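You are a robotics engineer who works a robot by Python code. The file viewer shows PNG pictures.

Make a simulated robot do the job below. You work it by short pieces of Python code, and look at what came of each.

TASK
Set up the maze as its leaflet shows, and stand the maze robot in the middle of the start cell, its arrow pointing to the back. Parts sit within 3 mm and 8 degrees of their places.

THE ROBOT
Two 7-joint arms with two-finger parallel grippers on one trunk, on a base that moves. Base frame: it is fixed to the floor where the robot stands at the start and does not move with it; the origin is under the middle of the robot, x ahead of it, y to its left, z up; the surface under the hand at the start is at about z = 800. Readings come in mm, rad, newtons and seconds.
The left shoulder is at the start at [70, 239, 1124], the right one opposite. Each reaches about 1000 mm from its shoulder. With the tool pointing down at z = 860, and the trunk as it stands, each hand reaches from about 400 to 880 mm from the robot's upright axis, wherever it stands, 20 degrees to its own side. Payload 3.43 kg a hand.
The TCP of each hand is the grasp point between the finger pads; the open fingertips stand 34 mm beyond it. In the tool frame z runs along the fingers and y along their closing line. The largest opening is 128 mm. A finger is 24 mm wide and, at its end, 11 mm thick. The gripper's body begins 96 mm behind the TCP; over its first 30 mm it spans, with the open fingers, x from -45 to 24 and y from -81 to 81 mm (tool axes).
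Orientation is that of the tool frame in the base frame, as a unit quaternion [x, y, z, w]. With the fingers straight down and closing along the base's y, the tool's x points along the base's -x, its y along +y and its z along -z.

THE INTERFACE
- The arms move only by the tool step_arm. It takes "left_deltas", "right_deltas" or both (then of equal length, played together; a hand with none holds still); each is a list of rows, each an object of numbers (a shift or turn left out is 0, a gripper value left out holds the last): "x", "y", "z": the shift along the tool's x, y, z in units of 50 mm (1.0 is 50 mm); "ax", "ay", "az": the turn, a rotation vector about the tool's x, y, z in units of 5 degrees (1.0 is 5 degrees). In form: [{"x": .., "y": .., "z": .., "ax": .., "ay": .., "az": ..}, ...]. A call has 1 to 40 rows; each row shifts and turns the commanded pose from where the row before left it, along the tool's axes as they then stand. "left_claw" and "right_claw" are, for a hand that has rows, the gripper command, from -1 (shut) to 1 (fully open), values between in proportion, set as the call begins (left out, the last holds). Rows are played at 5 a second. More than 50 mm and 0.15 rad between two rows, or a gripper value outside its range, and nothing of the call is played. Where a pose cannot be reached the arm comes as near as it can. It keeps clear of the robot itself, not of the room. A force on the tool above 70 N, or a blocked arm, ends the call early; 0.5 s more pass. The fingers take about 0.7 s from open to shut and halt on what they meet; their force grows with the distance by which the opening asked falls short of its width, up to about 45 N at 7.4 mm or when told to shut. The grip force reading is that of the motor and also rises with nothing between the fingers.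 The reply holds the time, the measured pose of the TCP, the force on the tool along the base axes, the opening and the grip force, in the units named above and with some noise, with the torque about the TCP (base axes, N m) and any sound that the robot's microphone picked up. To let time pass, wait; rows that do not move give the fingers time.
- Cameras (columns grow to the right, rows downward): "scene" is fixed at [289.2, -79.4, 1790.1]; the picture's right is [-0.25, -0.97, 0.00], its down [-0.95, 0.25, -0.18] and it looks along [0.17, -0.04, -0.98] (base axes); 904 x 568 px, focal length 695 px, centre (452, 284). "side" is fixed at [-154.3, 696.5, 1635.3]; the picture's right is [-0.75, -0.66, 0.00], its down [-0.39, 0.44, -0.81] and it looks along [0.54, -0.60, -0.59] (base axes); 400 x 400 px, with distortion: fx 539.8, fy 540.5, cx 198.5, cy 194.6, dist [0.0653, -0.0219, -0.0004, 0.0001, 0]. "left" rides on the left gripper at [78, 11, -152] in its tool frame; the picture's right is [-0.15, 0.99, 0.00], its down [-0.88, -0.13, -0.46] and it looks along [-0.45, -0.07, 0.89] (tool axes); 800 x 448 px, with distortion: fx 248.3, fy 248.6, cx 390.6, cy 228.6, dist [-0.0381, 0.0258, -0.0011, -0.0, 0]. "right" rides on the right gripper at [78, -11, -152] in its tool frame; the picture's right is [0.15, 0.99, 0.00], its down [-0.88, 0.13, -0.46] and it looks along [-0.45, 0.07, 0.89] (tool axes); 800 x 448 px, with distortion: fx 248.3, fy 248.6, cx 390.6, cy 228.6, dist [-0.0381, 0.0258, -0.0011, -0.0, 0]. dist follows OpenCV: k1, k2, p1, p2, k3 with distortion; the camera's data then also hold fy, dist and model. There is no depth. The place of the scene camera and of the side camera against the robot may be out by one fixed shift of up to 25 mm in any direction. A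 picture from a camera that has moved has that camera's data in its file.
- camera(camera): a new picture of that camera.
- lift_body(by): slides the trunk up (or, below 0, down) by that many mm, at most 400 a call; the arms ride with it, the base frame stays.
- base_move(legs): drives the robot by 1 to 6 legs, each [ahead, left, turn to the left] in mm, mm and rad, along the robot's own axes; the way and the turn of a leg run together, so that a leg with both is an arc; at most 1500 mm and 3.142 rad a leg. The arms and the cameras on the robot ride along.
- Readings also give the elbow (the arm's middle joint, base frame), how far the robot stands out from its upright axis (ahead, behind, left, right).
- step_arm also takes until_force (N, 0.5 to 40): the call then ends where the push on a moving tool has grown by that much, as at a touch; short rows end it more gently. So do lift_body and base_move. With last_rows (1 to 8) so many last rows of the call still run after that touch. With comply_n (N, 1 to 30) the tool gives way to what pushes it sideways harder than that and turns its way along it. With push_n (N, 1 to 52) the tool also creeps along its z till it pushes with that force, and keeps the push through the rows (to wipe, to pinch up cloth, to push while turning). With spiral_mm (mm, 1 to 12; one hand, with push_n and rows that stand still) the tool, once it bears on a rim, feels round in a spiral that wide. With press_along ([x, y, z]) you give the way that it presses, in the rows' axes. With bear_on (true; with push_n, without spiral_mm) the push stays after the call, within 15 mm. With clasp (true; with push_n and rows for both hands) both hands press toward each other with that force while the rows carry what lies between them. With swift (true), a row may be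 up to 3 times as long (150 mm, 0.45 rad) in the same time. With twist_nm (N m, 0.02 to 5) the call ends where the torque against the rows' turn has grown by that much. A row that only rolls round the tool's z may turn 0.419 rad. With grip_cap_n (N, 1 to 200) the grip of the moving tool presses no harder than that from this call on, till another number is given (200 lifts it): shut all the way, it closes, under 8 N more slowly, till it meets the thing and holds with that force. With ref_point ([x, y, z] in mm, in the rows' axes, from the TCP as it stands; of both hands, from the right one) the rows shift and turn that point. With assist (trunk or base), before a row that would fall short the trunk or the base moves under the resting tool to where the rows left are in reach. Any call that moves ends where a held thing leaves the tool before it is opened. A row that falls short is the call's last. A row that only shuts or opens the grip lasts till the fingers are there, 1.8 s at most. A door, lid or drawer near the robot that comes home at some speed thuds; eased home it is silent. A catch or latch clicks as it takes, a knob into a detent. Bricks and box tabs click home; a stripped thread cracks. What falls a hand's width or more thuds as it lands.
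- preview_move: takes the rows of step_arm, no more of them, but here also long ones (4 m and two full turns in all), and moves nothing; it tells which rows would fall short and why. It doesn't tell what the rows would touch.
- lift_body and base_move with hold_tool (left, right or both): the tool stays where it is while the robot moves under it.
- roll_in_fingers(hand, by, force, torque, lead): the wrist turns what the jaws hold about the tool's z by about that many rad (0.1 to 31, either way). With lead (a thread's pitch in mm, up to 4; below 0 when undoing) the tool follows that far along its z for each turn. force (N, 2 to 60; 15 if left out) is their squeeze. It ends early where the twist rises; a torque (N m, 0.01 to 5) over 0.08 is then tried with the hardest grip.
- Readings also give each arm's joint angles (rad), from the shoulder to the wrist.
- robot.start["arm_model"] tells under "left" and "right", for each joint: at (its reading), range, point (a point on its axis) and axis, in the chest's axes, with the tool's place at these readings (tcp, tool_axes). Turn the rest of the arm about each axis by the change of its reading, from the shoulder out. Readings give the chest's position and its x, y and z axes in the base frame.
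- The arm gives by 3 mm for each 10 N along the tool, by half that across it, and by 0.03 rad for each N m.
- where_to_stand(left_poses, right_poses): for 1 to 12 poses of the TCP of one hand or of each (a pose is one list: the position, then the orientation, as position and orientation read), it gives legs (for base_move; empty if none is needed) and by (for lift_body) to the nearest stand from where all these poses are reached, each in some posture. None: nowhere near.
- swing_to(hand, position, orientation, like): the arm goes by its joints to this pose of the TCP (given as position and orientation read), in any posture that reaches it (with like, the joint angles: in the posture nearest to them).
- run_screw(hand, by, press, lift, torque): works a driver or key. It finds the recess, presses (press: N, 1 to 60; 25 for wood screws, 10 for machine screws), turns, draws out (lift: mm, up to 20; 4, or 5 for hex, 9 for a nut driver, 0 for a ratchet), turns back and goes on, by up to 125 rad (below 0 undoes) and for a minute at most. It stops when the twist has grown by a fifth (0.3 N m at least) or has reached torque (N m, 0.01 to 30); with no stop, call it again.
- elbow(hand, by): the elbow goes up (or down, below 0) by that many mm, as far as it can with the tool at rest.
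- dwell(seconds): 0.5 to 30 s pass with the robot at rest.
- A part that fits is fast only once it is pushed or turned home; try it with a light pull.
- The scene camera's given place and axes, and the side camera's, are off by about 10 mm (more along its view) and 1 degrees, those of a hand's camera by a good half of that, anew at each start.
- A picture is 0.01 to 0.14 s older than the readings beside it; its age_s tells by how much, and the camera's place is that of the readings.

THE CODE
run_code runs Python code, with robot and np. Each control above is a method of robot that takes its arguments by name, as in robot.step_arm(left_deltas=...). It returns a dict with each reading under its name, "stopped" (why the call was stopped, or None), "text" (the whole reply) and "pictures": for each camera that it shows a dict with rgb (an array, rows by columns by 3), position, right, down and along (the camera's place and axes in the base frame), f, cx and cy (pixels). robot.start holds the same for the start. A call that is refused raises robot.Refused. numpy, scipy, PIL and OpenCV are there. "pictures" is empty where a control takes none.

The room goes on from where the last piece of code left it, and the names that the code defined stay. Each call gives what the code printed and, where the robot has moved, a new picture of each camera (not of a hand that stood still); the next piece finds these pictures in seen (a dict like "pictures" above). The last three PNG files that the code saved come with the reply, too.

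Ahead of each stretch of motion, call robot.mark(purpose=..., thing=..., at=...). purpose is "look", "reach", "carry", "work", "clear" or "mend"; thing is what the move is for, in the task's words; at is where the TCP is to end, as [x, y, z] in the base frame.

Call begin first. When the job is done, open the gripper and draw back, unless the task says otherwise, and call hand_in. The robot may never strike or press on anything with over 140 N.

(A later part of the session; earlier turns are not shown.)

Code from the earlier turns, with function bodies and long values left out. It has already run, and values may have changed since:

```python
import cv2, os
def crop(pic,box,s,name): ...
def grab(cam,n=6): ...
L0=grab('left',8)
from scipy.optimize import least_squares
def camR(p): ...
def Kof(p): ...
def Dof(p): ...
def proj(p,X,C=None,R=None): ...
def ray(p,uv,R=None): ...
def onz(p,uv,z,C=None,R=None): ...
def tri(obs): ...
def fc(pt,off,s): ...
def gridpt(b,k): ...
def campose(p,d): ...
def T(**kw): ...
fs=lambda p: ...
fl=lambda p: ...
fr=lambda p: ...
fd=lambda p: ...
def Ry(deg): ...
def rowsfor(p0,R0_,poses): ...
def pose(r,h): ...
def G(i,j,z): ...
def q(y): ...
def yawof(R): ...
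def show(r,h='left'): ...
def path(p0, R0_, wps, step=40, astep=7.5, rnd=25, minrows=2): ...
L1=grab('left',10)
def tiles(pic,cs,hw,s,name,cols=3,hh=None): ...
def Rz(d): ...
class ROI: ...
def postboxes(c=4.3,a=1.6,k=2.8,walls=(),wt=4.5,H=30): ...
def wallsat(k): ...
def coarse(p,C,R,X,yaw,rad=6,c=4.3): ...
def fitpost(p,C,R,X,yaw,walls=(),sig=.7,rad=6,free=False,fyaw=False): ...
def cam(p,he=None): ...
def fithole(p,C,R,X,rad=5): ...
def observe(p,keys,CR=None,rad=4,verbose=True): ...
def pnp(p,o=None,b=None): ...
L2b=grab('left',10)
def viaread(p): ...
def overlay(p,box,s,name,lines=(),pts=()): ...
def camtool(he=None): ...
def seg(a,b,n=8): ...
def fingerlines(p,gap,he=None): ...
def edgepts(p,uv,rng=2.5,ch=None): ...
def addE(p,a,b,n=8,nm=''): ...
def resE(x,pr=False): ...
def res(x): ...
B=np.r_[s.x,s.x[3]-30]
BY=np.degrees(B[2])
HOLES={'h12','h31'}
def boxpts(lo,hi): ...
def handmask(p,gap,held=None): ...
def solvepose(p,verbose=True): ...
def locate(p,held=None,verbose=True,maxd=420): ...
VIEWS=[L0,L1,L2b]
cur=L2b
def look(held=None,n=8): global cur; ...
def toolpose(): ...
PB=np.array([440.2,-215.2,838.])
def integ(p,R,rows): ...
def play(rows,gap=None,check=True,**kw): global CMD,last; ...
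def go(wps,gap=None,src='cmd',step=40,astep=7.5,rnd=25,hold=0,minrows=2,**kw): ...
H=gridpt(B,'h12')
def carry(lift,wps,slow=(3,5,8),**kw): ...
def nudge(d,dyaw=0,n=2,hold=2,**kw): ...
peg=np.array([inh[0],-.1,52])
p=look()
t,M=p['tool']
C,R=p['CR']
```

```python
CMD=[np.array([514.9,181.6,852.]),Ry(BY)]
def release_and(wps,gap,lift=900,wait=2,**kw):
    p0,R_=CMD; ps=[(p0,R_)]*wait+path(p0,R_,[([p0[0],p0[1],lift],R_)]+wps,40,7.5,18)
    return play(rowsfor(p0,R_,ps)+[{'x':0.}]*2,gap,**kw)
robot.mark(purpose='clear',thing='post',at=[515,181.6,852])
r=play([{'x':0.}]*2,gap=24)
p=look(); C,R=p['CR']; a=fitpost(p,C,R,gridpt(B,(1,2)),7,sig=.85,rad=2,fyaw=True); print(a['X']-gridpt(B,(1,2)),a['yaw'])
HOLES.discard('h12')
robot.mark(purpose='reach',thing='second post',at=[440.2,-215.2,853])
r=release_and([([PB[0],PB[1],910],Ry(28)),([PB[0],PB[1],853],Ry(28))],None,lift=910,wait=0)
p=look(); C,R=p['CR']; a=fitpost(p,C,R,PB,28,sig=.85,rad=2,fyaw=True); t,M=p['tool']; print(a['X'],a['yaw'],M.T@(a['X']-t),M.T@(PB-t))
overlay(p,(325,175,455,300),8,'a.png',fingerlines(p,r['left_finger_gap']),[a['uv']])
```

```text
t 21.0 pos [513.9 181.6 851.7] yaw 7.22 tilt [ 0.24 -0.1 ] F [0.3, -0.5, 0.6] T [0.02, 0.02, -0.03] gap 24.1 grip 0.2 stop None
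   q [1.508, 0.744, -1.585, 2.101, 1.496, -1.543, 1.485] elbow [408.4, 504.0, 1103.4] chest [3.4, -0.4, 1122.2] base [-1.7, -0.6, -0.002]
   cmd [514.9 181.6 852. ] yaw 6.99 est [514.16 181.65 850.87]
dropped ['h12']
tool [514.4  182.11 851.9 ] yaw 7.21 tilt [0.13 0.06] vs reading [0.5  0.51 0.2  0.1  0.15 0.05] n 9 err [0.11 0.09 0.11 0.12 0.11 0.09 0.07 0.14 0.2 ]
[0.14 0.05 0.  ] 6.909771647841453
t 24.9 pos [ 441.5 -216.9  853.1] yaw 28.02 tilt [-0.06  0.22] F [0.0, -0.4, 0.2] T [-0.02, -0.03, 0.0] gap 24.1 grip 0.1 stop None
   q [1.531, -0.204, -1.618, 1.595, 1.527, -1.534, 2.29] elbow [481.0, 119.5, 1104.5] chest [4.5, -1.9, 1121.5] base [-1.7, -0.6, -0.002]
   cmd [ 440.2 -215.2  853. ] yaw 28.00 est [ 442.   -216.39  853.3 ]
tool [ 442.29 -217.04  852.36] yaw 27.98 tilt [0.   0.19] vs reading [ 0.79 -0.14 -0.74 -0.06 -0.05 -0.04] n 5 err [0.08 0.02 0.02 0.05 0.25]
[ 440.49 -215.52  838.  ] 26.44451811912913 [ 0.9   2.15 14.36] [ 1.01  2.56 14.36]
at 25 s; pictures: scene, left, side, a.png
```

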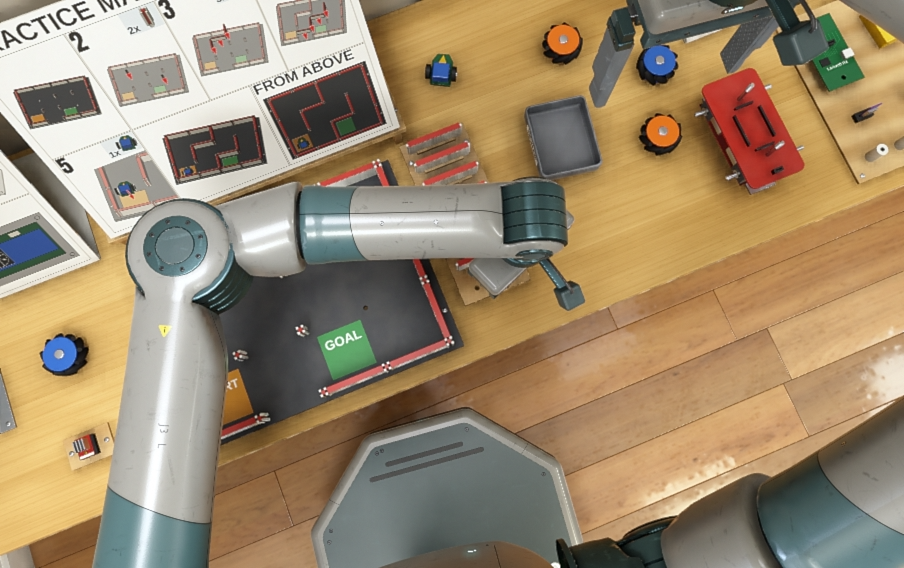

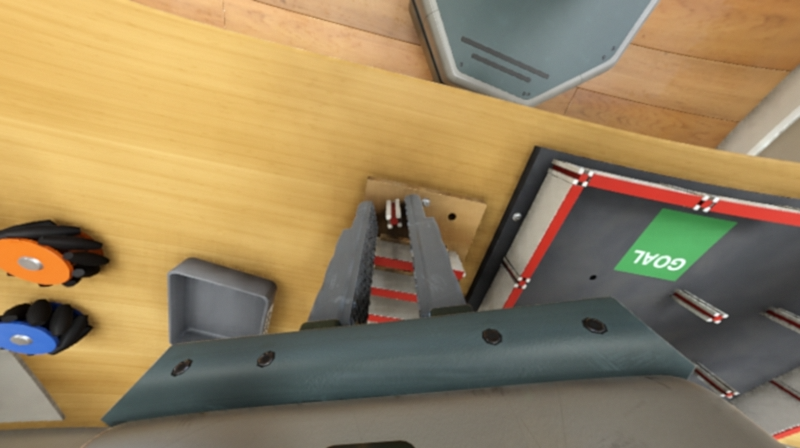

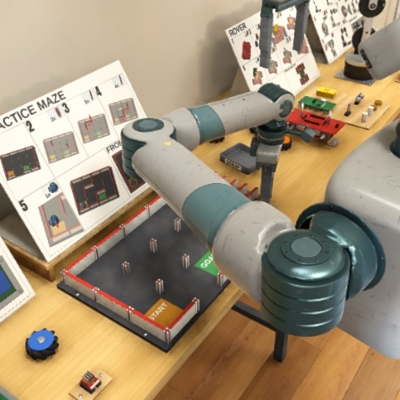

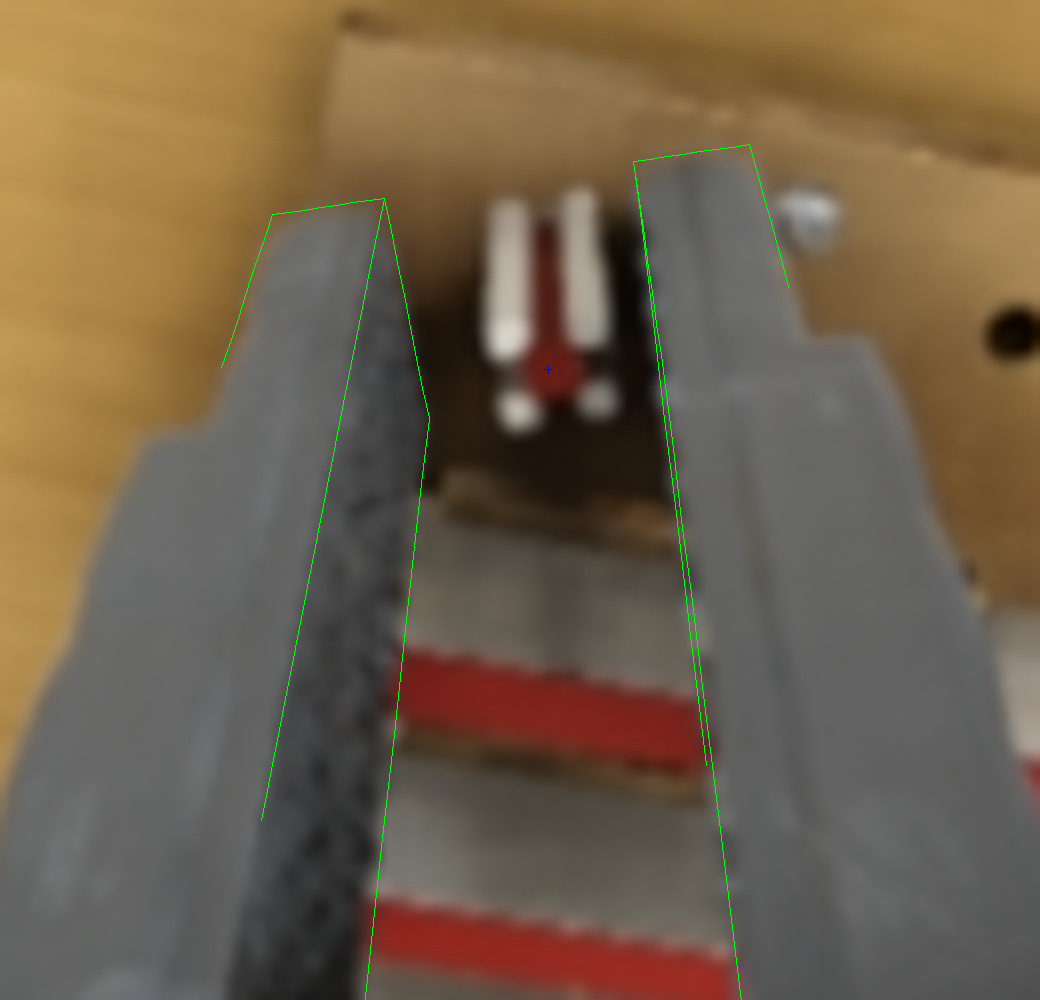

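```python
def shut(n=4,**kw): return play([{'x':0.}]*n,gap=0,**kw)
e=a['X']-t
r=nudge([e[0]*.9,e[1]*.9,0],n=1,hold=0)
r=shut()
p=look(); t,M=p['tool']; inh=M.T@(np.array([440.4,-215.4,838])-t); print(inh); GB=p
```

```text
t 25.5 pos [ 440.6 -214.4  852.1] yaw 28.02 tilt [-0.03  0.11] F [0.9, -0.9, 0.6] T [0.0, 0.02, -0.01] gap 24.1 grip 0.1 stop None
   q [1.531, -0.199, -1.618, 1.606, 1.525, -1.534, 2.297] elbow [483.9, 122.8, 1106.1] chest [4.5, -1.9, 1121.5] base [-1.7, -0.6, -0.002]
   cmd [ 438.58 -213.83  853.  ] yaw 28.00 est [ 441.39 -214.54  851.36]
t 26.7 pos [ 440.  -214.3  852.6] yaw 28.02 tilt [-0.06  0.22] F [-0.2, 0.2, 0.6] T [0.0, 0.01, 0.0] gap 8.9 grip 45.2 stop None
   q [1.531, -0.201, -1.618, 1.604, 1.527, -1.536, 2.295] elbow [483.8, 120.1, 1103.9] chest [4.5, -2.0, 1121.5] base [-1.7, -0.6, -0.002]
   cmd [ 438.58 -213.83  853.  ] yaw 28.00 est [ 440.79 -214.44  851.86]
tool [ 441.09 -214.91  852.3 ] yaw 28.01 tilt [-0.03  0.23] vs reading [ 1.09 -0.61 -0.3  -0.03  0.02  0.02] n 5 err [0.12 0.03 0.02 0.08 0.25]
[ 0.86 -0.17 14.29]
at 27 s; pictures: scene, left, side
```

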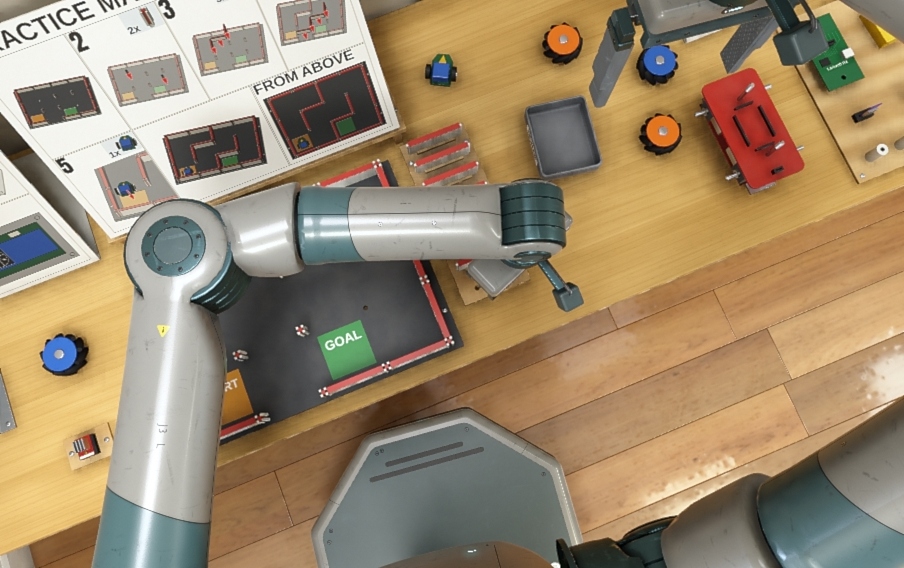

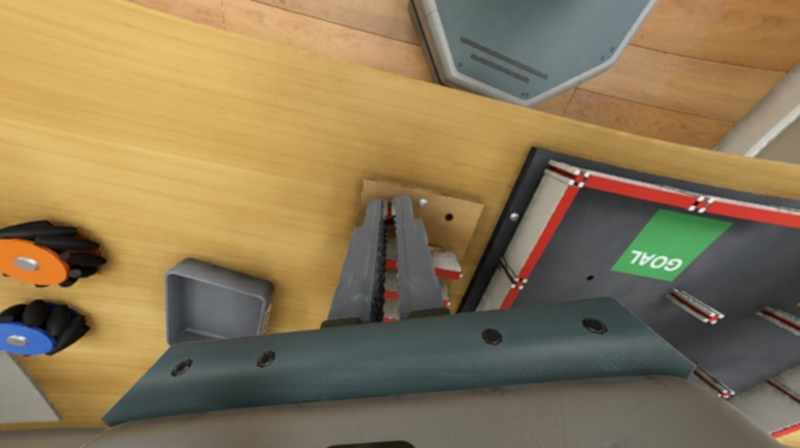

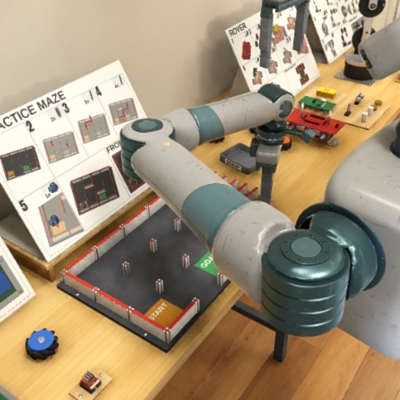

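```python
CMD[0]=(CMD[0]+t)/2
H=gridpt(B,'h31'); Mt=Ry(BY); tgt=H-Mt@np.array([inh[0],0,0]); tgt[2]=865
robot.mark(purpose='carry',thing='second post',at=[float(tgt[0]),float(tgt[1]),852])
r=carry(918,[([tgt[0],tgt[1],915],Mt),(tgt,Mt)])
HOLES.discard('h31')
p=look(); t,M=p['tool']; peg=np.array([inh[0],-.1,inh[2]+37]); print('target',tgt,'peg-hole',t+M@peg-H)
C,R=p['CR']
overlay(p,(345,175,435,265),12,'a.png',[],[proj(p,H,C,R),proj(p,inh,*camtool())])
```

```text
t 29.8 pos [448.5  -6.4 865.1] yaw 7.22 tilt [-0.12  0.11] F [-0.4, 1.4, 0.1] T [-0.03, -0.02, 0.0] gap 8.9 grip 45.5 stop None
   q [1.534, 0.29, -1.587, 2.089, 1.525, -1.566, 1.927] elbow [491.0, 330.0, 1104.7] chest [3.9, -2.5, 1121.6] base [-1.7, -0.6, -0.002]
   cmd [448.86  -7.47 865.  ] yaw 6.99 est [449.59  -7.01 864.8 ]
tool [449.2   -5.92 865.58] yaw 7.23 tilt [-0.08  0.05] vs reading [ 0.7   0.48  0.48 -0.04 -0.    0.06] n 9 err [0.28 0.12 0.1  0.06 0.17 0.2  0.03 0.23 0.39]
target [448.86  -7.47 865.  ] peg-hole [0.28 1.49 6.2 ]
at 30 s; pictures: scene, left, side, a.png
```

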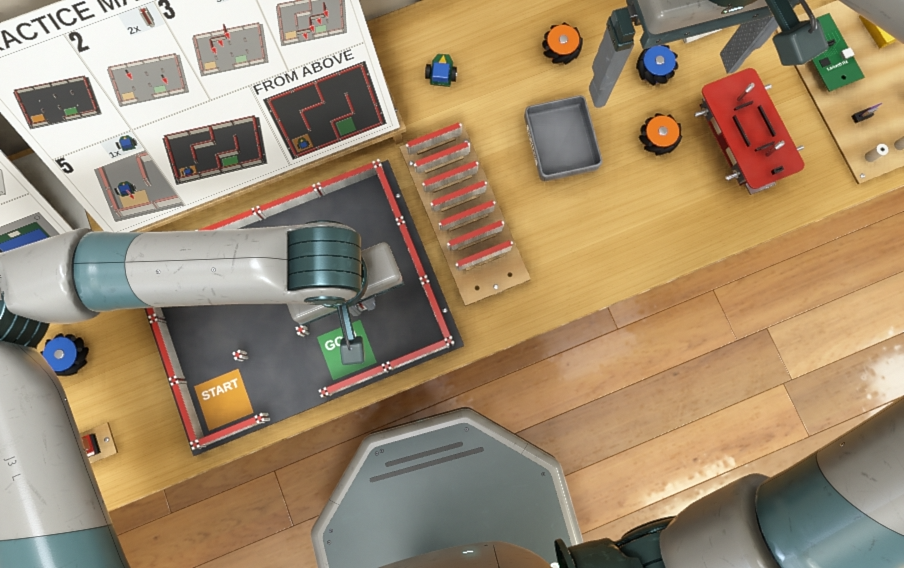

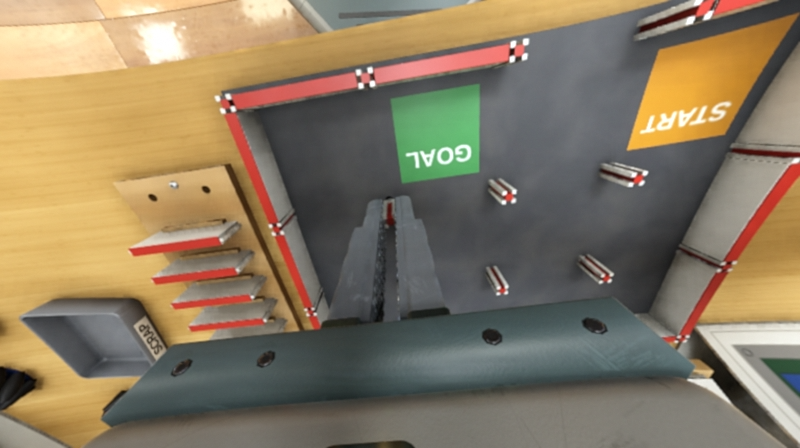

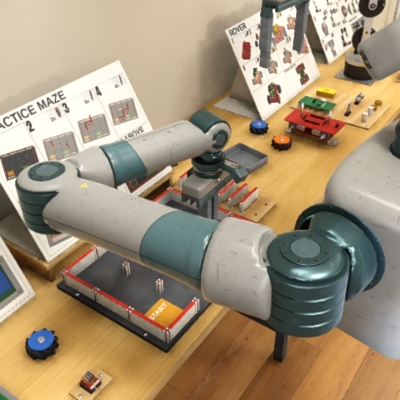

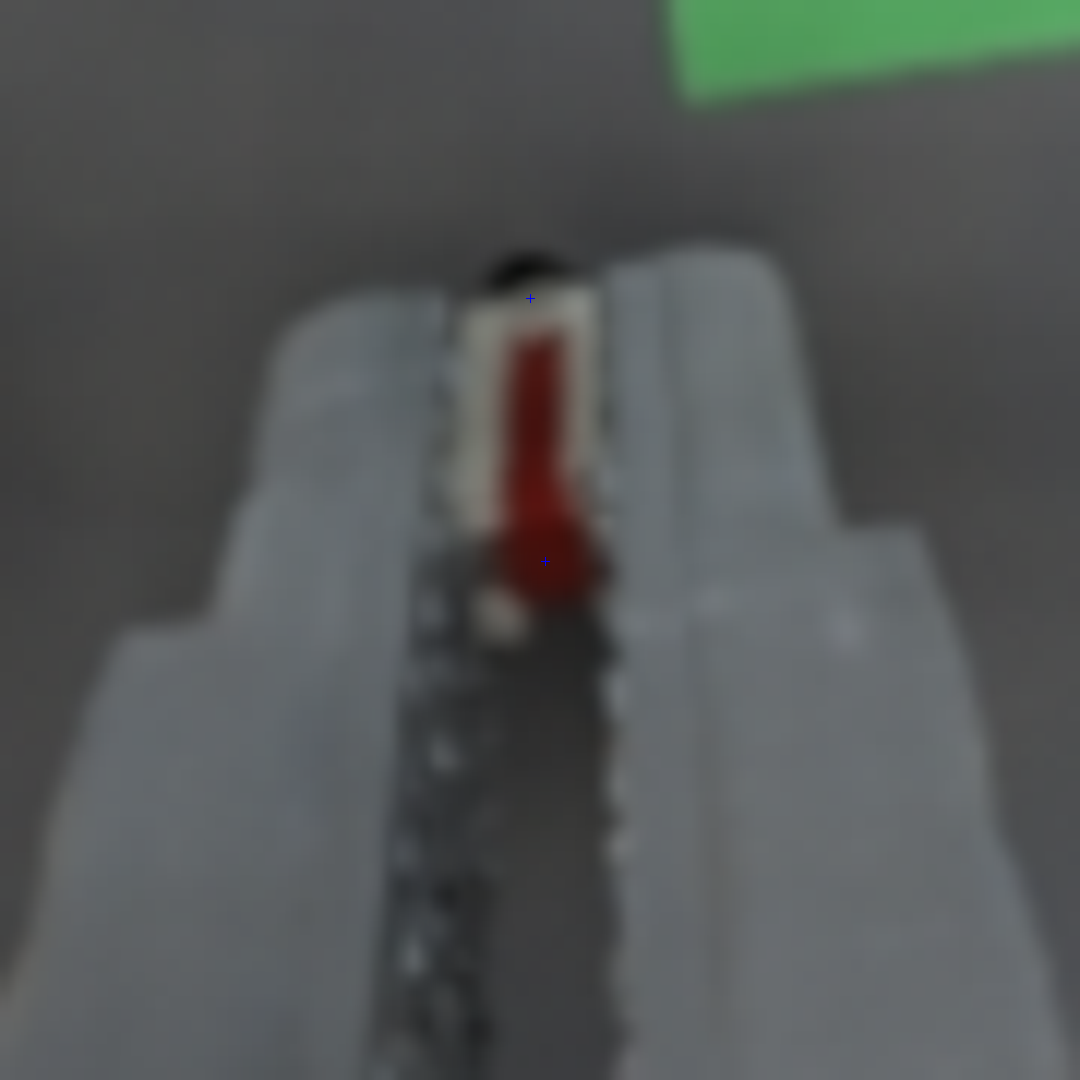

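```python
e=t+M@peg-H
r=nudge([-e[0],-e[1]*.9,-3],dyaw=-.1)
p=look(); t,M=p['tool']; e=t+M@peg-H; print('peg-hole',e)
if np.hypot(*e[:2])<.6:
    r=nudge([-e[0],-e[1],-18],n=9,hold=1,until_force=12)
    p=look(); t,M=p['tool']; print('peg-hole',t+M@peg-H)
```

```text
t 30.7 pos [448.   -8.  862.1] yaw 7.22 tilt [-0.01  0.11] F [0.3, 0.4, 0.1] T [0.01, 0.0, 0.01] gap 8.9 grip 44.9 stop None
   q [1.529, 0.284, -1.592, 2.087, 1.517, -1.562, 1.929] elbow [489.3, 327.5, 1103.3] chest [4.0, -2.8, 1121.6] base [-1.7, -0.6, -0.002]
   cmd [448.58  -8.81 862.  ] yaw 6.89 est [448.7   -7.52 862.58]
tool [449.04  -8.23 862.01] yaw 7.25 tilt [-0.03  0.05] vs reading [ 1.04 -0.23 -0.09  0.01  0.05  0.03] n 9 err [0.19 0.14 0.1  0.03 0.13 0.1  0.05 0.13 0.15]
peg-hole [ 0.17 -0.82  2.63]
at 31 s; pictures: scene, left, side
```

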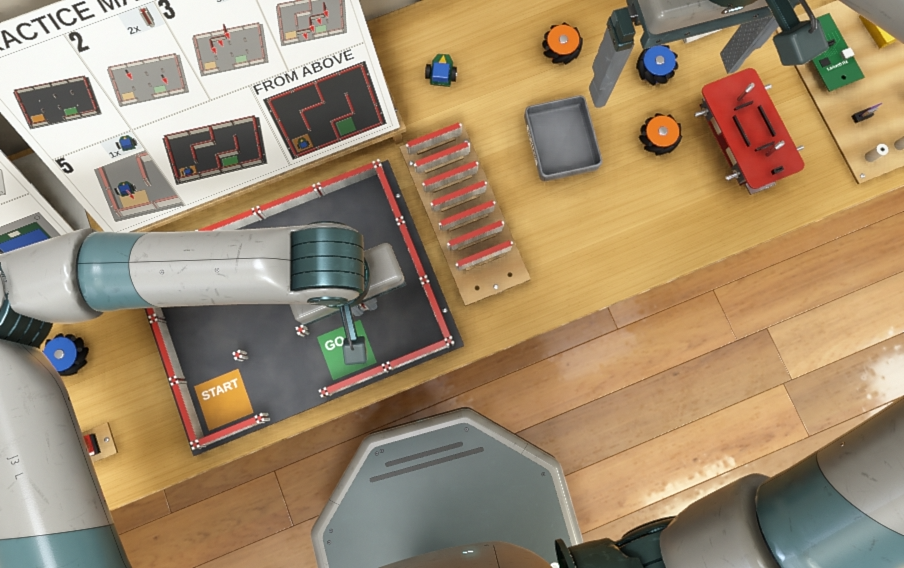

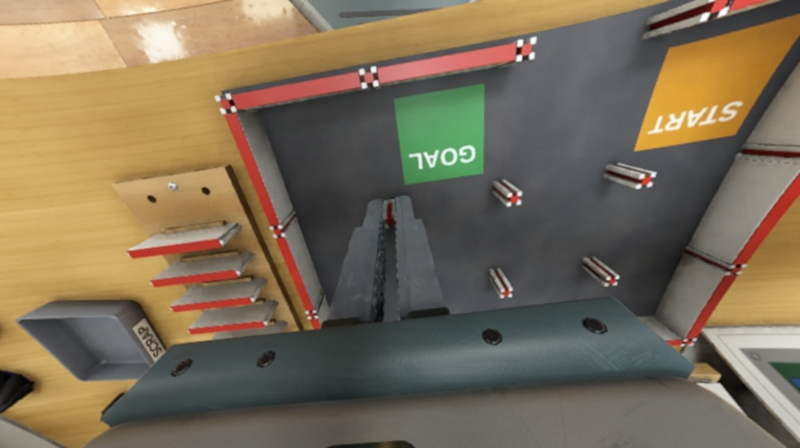

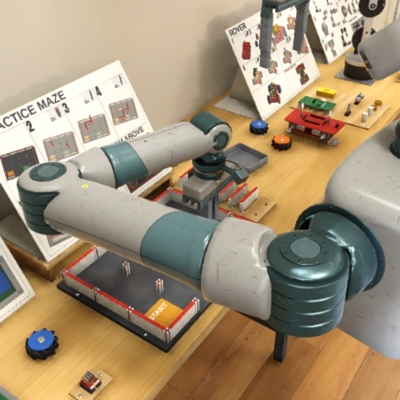

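```python
def insert(dxy,depth,dyaw=0,force=12,first=1.,stepz=2.2):
    global CMD
    p0,R_=CMD; R1=Rz(dyaw)@R_; p1=p0+[dxy[0],dxy[1],-first]; n=int(np.ceil((depth-first)/stepz))
    ps=[(p1,R1)]+[(p1-[0,0,(depth-first)*(i+1)/n],R1) for i in range(n)]
    r=play(rowsfor(p0,R_,ps)+[{'x':0.}],until_force=force)
    if r['stopped']: CMD=[np.array([p1[0],p1[1],CMD[0][2]]),R1]
    return r
r=insert([-.1,.45],19)
p=look(); t,M=p['tool']; print('peg-hole',t+M@peg-H)
```

```text
t 33.2 pos [449.1  -7.4 851.8] yaw 7.22 tilt [-0.01  0.11] F [0.2, -0.5, 0.2] T [-0.02, -0.01, -0.01] gap 8.9 grip 45.4 stop stopped in row 10 (left hand): the force on the tool changed by as much as was asked; the commanded pose now lies on the row's line, as far along as the tool got
   q [1.513, 0.29, -1.602, 2.086, 1.496, -1.555, 1.925] elbow [488.2, 326.7, 1099.9] chest [4.0, -2.8, 1121.4] base [-1.7, -0.6, -0.002]
   >> stopped in row 10 (left hand): the force on the tool changed by as much as was asked; the commanded pose now lies on the row's line, as far along as the tool got
   cmd [448.48  -8.36 843.  ] yaw 6.89 est [450.14  -7.63 851.71]
tool [449.58  -7.05 851.92] yaw 7.25 tilt [-0.09  0.01] vs reading [ 0.48  0.35  0.12 -0.03  0.1   0.03] n 8 err [0.12 0.   0.2  0.11 0.06 0.11 0.02 0.23]
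peg-hole [ 0.65  0.32 -7.45]
at 33 s; pictures: scene, left, side
```

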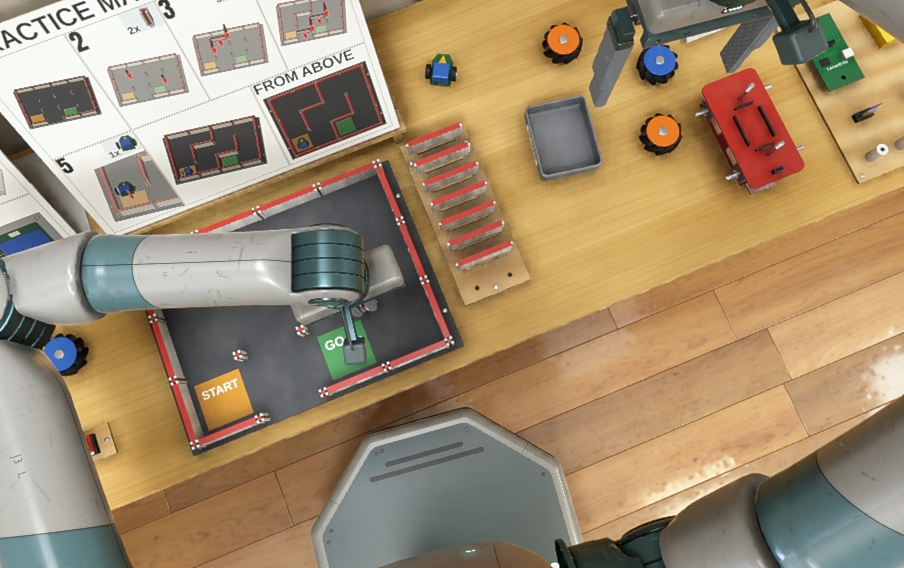

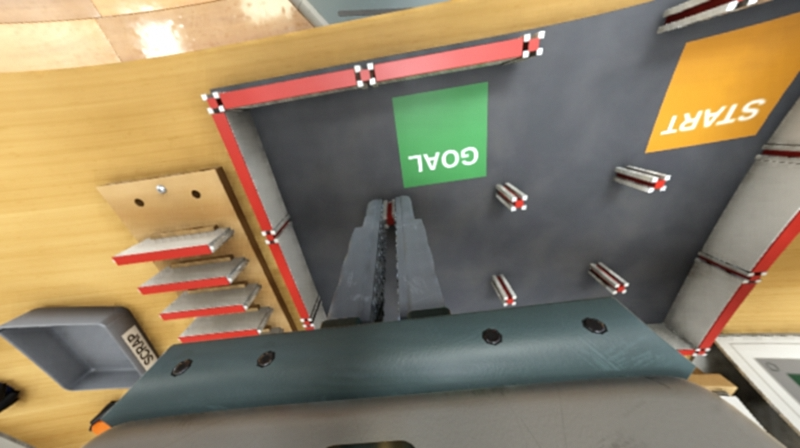

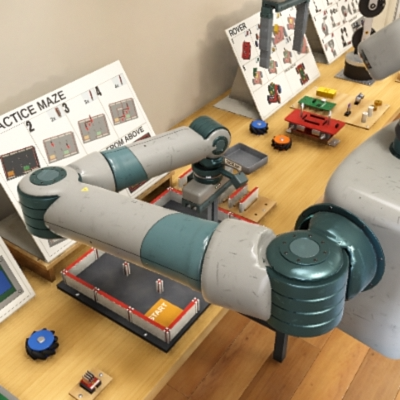

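```python
crop(cur,(95,210,295,350),7,'a.png')
ev=np.array([np.cos(B[2]),np.sin(B[2]),0]); eu=np.array([ev[1],-ev[0],0])
RK=[np.array([472.9,-186,837.2])+31*i*ev for i in range(7)]
red=lambda im: im[...,1]
def walledges(p,c,yaw,L=78,Tk=8,mask=None,rng=2.2):
    C,R=p['CR']; Rw=Rz(yaw); out=[]
    for nm,a,b,n in(('s+',[-33,Tk/2],[33,Tk/2],14),('s-',[-33,-Tk/2],[33,-Tk/2],14),('e+',[L/2,-1],[L/2,1],3),('e-',[-L/2,-1],[-L/2,1],3)):
        X=c+seg(np.r_[a,0.],np.r_[b,0.],n)@Rw.T; uv=proj(p,X,C,R)
        if uv.min()<4 or uv[:,0].max()>795 or uv[:,1].max()>443: continue
        e,nn,s_=edgepts(p,uv,rng,ch=lambda im:im[...,0]-1.3*im[...,1]+.3*im[...,2])
        for u,e1,n1,s1 in zip(uv,e,nn,s_):
            if s1>6 and (mask is None or not mask[int(round(u[1])),int(round(u[0]))]): out.append((nm,p,e1))
    return out
def fitwall(views,c,yaw,L=78,Tk=8,freez=True,its=2):
    x=np.r_[c,yaw,L,Tk]; x0=x.copy()
    for it in range(its):
        ed=[]
        for p in views: ed+=walledges(p,x[:3],x[3],x[4],x[5],cv2.dilate(handmask(p,p['rd']['left_finger_gap']),np.ones((5,5),np.uint8)))
        Cs=np.array([p['CR'][0] for _,p,_ in ed]); D=np.array([ray(p,e,p['CR'][1])[0] for _,p,e in ed]); nm=np.array([e[0] for e in ed])
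        def f(x):
            k=(x[2]-Cs[:,2])/D[:,2]; Q=(Cs+D*k[:,None]-x[:3])@Rz(x[3])
            r=np.select([nm=='s+',nm=='s-',nm=='e+',nm=='e-'],[Q[:,1]-x[5]/2,Q[:,1]+x[5]/2,Q[:,0]-x[4]/2,Q[:,0]+x[4]/2])
            return np.r_[r/(.25*k/250),(x-x0)/[3,3,2 if freez else .01,2,1,.5]]
        s=least_squares(f,x,loss='soft_l1'); x=s.x
    return x,{str(k):int((nm==k).sum()) for k in set(nm)},np.sqrt(np.mean(s.fun**2))
for i in range(7): print(i,*fitwall([L0,L1,L2b]+VIEWS[-3:],RK[i],97))
```

```text
0 [ 473.04 -186.04  837.83   96.81   78.85    7.91] {'e-': 15, 's+': 76, 's-': 76, 'e+': 15} 0.44359040886469187
1 [ 503.72 -182.25  837.95   96.84   78.76    8.09] {'e-': 15, 's+': 78, 's-': 78, 'e+': 15} 0.4512965754595117
2 [ 534.5  -178.54  837.92   96.85   78.84    8.07] {'e-': 15, 's+': 79, 's-': 80, 'e+': 15} 0.47125628810296477
3 [ 565.28 -174.75  837.98   96.88   78.66    8.14] {'e-': 12, 's+': 81, 's-': 65, 'e+': 10} 0.44752661100337343
4 [ 596.07 -170.91  837.93   96.86   78.33    7.97] {'e-': 6, 's+': 21, 's-': 20, 'e+': 3} 0.2914107364559489
5 [ 626.88 -167.14  838.07   96.82   78.48    7.95] {'e-': 6, 's+': 16, 's-': 14, 'e+': 3} 0.2925208070723151
6 [ 657.7  -163.69  837.49   96.96   78.28    7.85] {'e-': 3, 's+': 14, 's-': 14, 'e+': 3} 0.28024430499917724
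at 33 s; pictures: a.png
```

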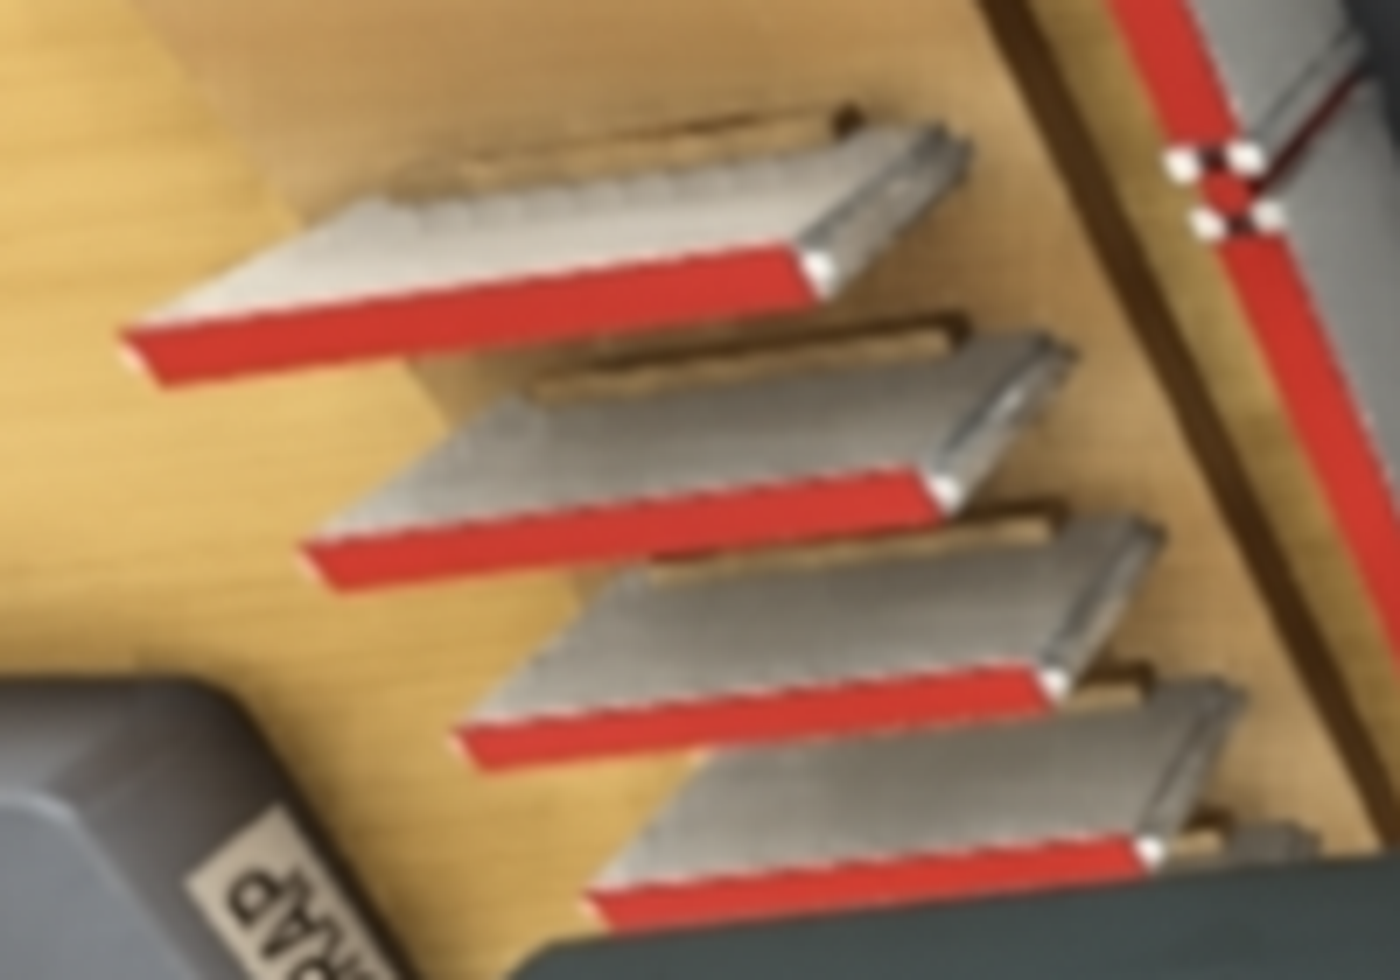

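```python
RK=[np.array([473.0,-186.05,838.])+31*i*ev for i in range(7)]
def release(thing,gap=21):
    robot.mark(purpose='clear',thing=thing,at=[float(v) for v in CMD[0]])
    return play([{'x':0.}]*2,gap=gap)
r=release('second post')
p=look(); C,R=p['CR']; a=fitpost(p,C,R,gridpt(B,(3,1)),7,sig=.85,rad=2,fyaw=True); print(a['X']-gridpt(B,(3,1)),a['yaw'])
W=RK[0]; Mr=Ry(BY-90)
robot.mark(purpose='reach',thing='wall',at=[float(W[0]),float(W[1]),855])
r=release_and([([W[0],W[1],905],Mr),([W[0],W[1],880],Mr)],None,lift=908,wait=0)
p=look(); t,M=p['tool']; x,n,e=fitwall([p],W,97,79,8,freez=False); print(x,n,e,M.T@(x[:3]-t))
overlay(p,(300,90,480,320),5,'a.png',fingerlines(p,r['left_finger_gap']))
```

```text
t 33.7 pos [448.5  -5.9 850.9] yaw 7.22 tilt [-0.12  0.11] F [0.2, -0.4, -0.3] T [0.01, 0.0, 0.0] gap 20.7 grip 0.0 stop None
   q [1.511, 0.29, -1.602, 2.086, 1.494, -1.555, 1.923] elbow [487.8, 329.5, 1096.0] chest [4.0, -2.7, 1121.6] base [-1.7, -0.6, -0.002]
   cmd [448.48  -8.36 851.71] yaw 6.89 est [448.98  -5.55 851.02]
tool [449.65  -6.58 851.19] yaw 7.26 tilt [-0.16  0.06] vs reading [ 1.15 -0.68  0.29 -0.02  0.04  0.03] n 7 err [0.17 0.17 0.1  0.08 0.05 0.03 0.16]
[-0.11 -0.03  0.  ] 6.745595986416447
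t 37.6 pos [ 473.1 -184.1  879.5] yaw -82.62 tilt [0.08 0.09] F [-0.4, -0.2, 0.1] T [0.0, 0.01, 0.01] gap 20.7 grip 0.1 stop None
   q [1.552, -0.122, -1.559, 1.613, 1.548, -1.588, 0.293] elbow [489.9, 155.4, 1113.4] chest [5.1, -2.3, 1121.6] base [-1.7, -0.6, -0.002]
   cmd [ 473.   -186.05  880.  ] yaw -83.01 est [ 474.25 -184.78  879.79]
tool [ 475.18 -183.46  880.46] yaw -82.55 tilt [0.18 0.14] vs reading [ 2.08  0.64  0.96  0.01 -0.02  0.06] n 4 err [0.07 0.08 0.02 0.02]
[ 472.91 -185.56  838.     96.85   78.27    7.92] {'e-': 3, 's+': 14, 's-': 14, 'e+': 3} 0.4934256002119631 [-1.88 -2.67 42.44]
at 38 s; pictures: scene, left, side, a.png
```

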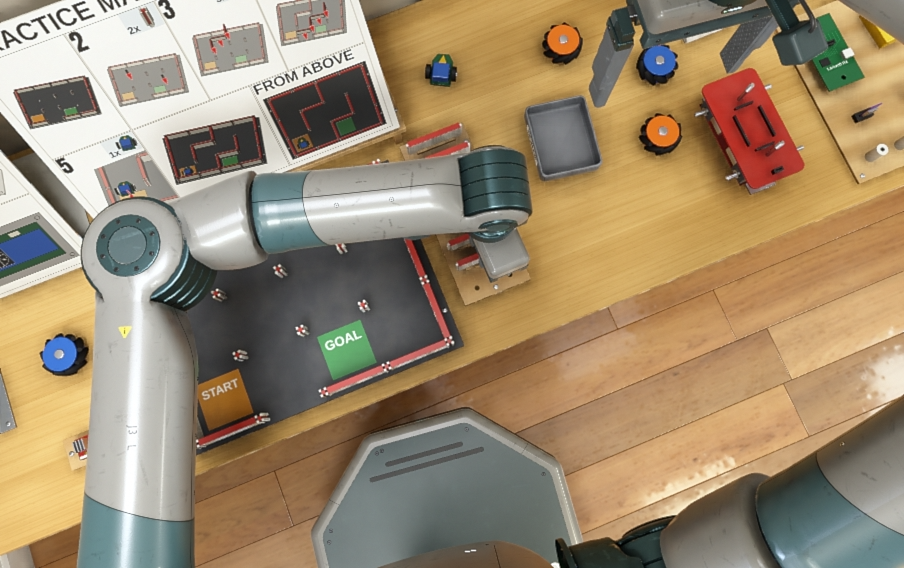

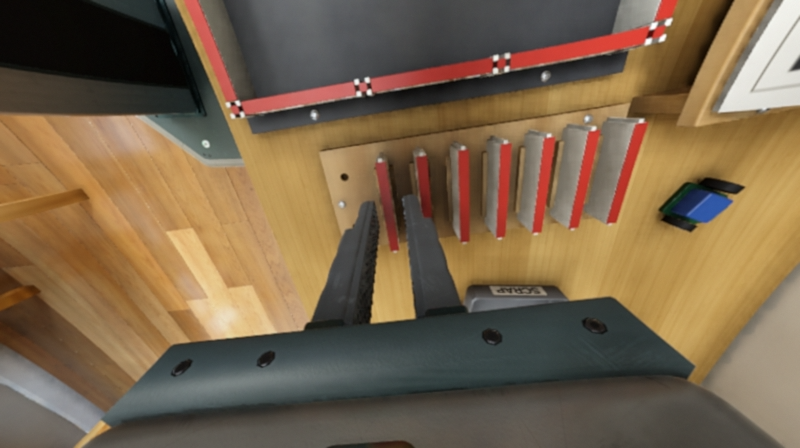

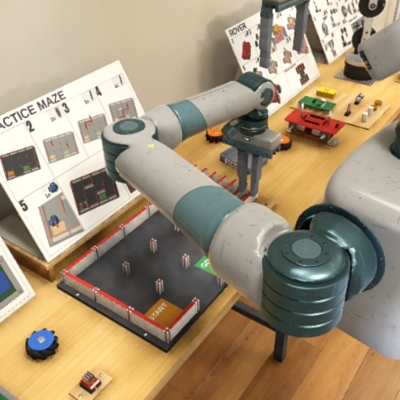

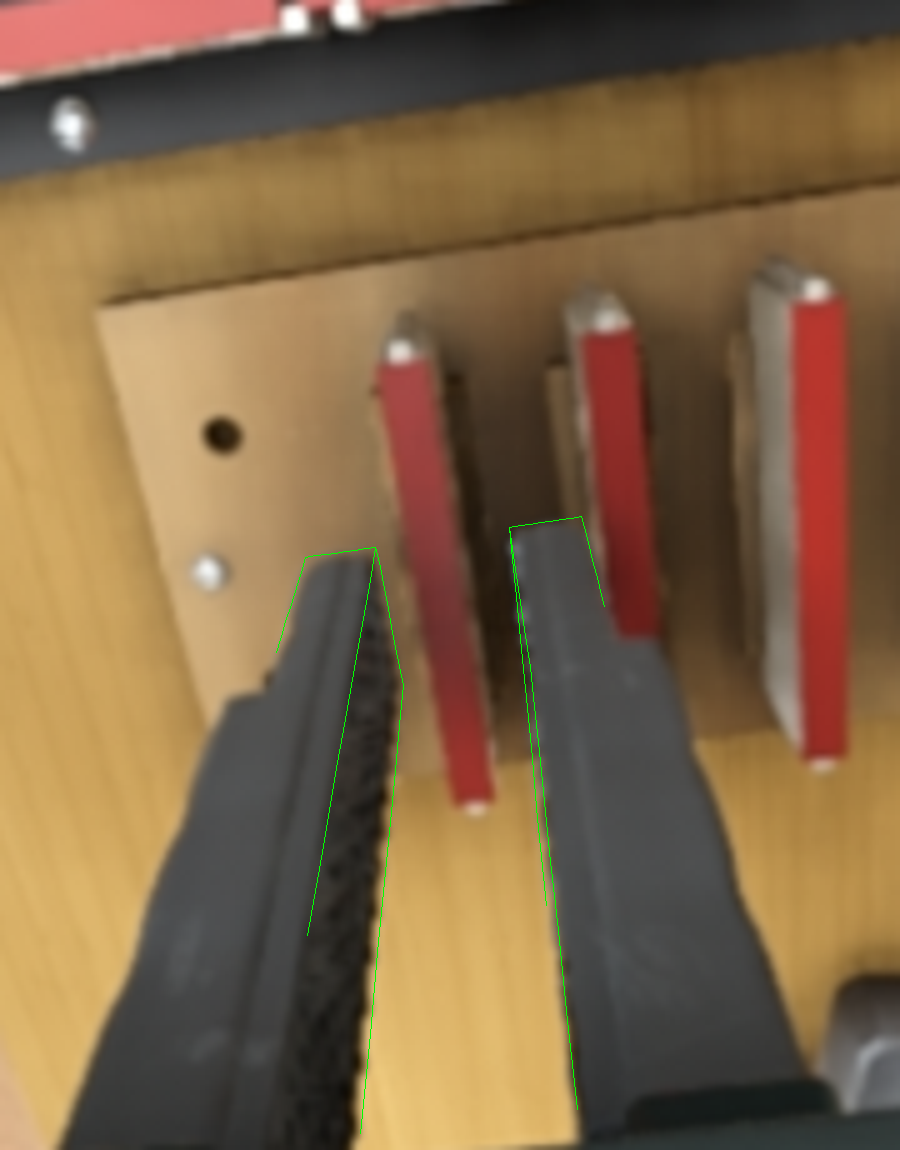

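```python
CMD=list(toolpose())
r=go([([x[0]+.3,x[1]+.3,855],Ry(BY-90.05))],step=15,hold=2)
p=look(); t,M=p['tool']; x,n,e=fitwall([p],W,97,78.5,8,freez=False); print(x,n,e,M.T@(x[:3]-t))
```

```text
t 38.9 pos [ 469.9 -186.   856.3] yaw -83.19 tilt [0.15 0.17] F [0.1, 0.7, 0.1] T [-0.04, 0.04, 0.02] gap 20.7 grip 0.1 stop None
   q [1.517, -0.127, -1.587, 1.609, 1.511, -1.566, 0.288] elbow [488.2, 154.7, 1099.3] chest [5.0, -2.4, 1121.6] base [-1.7, -0.6, -0.002]
   cmd [ 473.21 -185.26  855.  ] yaw -83.06 est [ 471.98 -185.36  857.26]
tool [ 472.63 -185.88  855.72] yaw -83.04 tilt [0.15 0.13] vs reading [ 2.73  0.12 -0.58 -0.   -0.01  0.11] n 3 err [0.05 0.04 0.01]
[ 472.84 -185.68  838.     96.99   78.44    8.  ] {'e-': 3, 's+': 14, 's-': 14, 'e+': 3} 0.6881023881853423 [ 0.14  0.18 17.72]
at 39 s; pictures: scene, left, side
```

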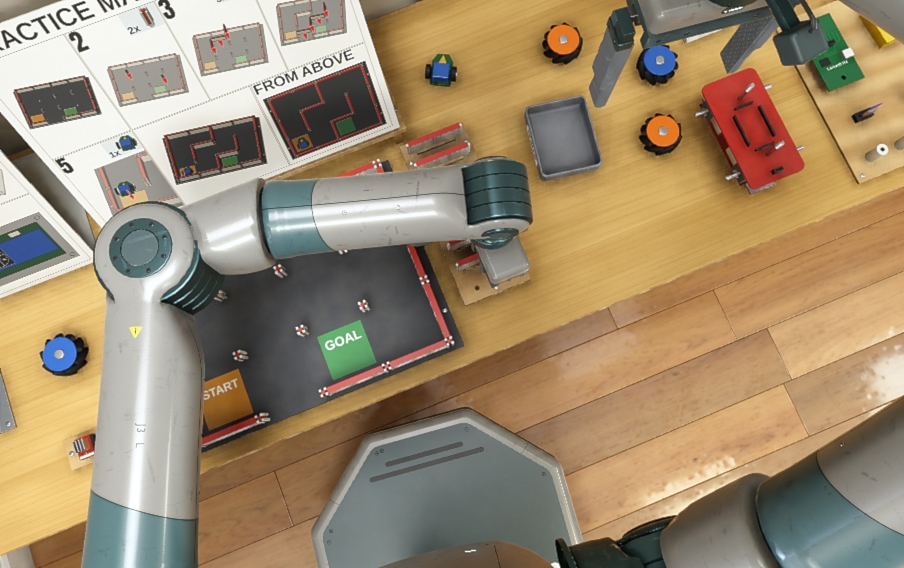

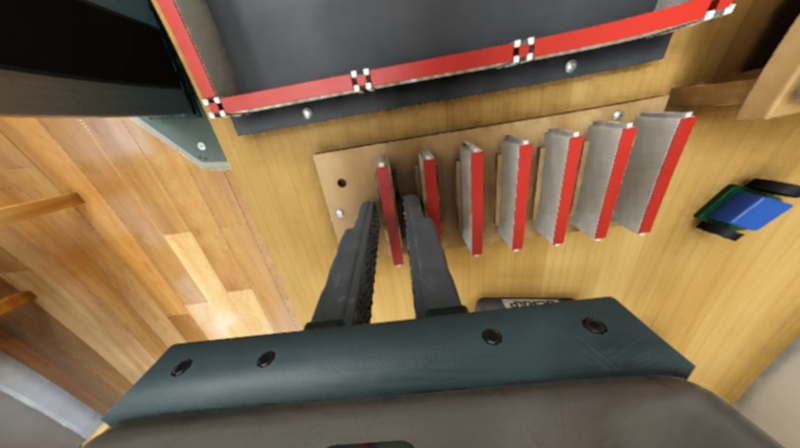

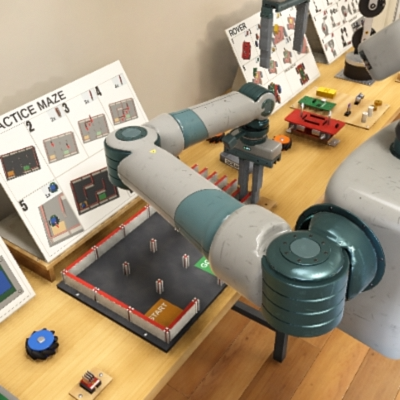

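```python
HELD=([-43,-4,15],[43,4,48])
def inhand(p,zt,x0=0):
    Ct,Rt=camtool(); q=dict(p); q['CR']=(Ct,Rt); xc=x0; yc=0
    ch=lambda im:im[...,0]-1.3*im[...,1]+.3*im[...,2]
    def ed(a,b,n,rng=2.2):
        e,_,s_=edgepts(p,proj(p,seg(np.r_[a,zt],np.r_[b,zt],n),Ct,Rt),rng,ch); return onz(p,e,zt,Ct,Rt)
    for it in range(2):
        near=ed([xc+39.3,yc-2.5],[xc+39.3,yc+2.5],5,3)[:,0].mean(); far=ed([xc-39.3,yc-3],[xc-39.3,yc-2],2,3)[:,0].mean()
        a=ed([xc+15,yc+4],[xc+36,yc+4],10); b=ed([xc+15,yc-4],[xc+36,yc-4],10); xc=near-39.3
        m=(a+b)/2; k=np.polyfit(m[:,0]-25,m[:,1],1); yc=k[1]
    print('in hand: xc %.2f (far %.2f) y@25 %.2f slope %.2f deg width %.2f zt %.2f'%(xc,far+39.3,k[1],np.degrees(k[0]),(a-b)[:,1].mean(),zt))
    return np.array([xc,k[1],zt])
r=shut()
p=look(HELD); t,M=p['tool']; zt=t[2]-838; inh=inhand(p,zt)
crop(p,(340,130,440,280),8,'a.png')
```

```text
t 40.2 pos [ 471.4 -186.   855. ] yaw -83.43 tilt [-0.08 -0.09] F [0.5, 0.3, -0.1] T [0.02, -0.02, 0.02] gap 6.9 grip 45.3 stop None
   q [1.515, -0.124, -1.585, 1.613, 1.511, -1.562, 0.281] elbow [491.2, 154.1, 1098.0] chest [5.1, -2.3, 1121.6] base [-1.7, -0.6, -0.002]
   cmd [ 473.21 -185.26  855.  ] yaw -83.06 est [ 474.13 -185.88  854.42]
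tool [ 472.66 -185.12  855.54] yaw -83.38 tilt [-0.01 -0.08] vs reading [ 1.26  0.88  0.54  0.01 -0.03  0.04] n 3 err [0.01 0.02 0.02]
in hand: xc 0.01 (far 1.19) y@25 -0.16 slope 0.27 deg width 8.08 zt 17.54
at 40 s; pictures: scene, left, side, a.png
```

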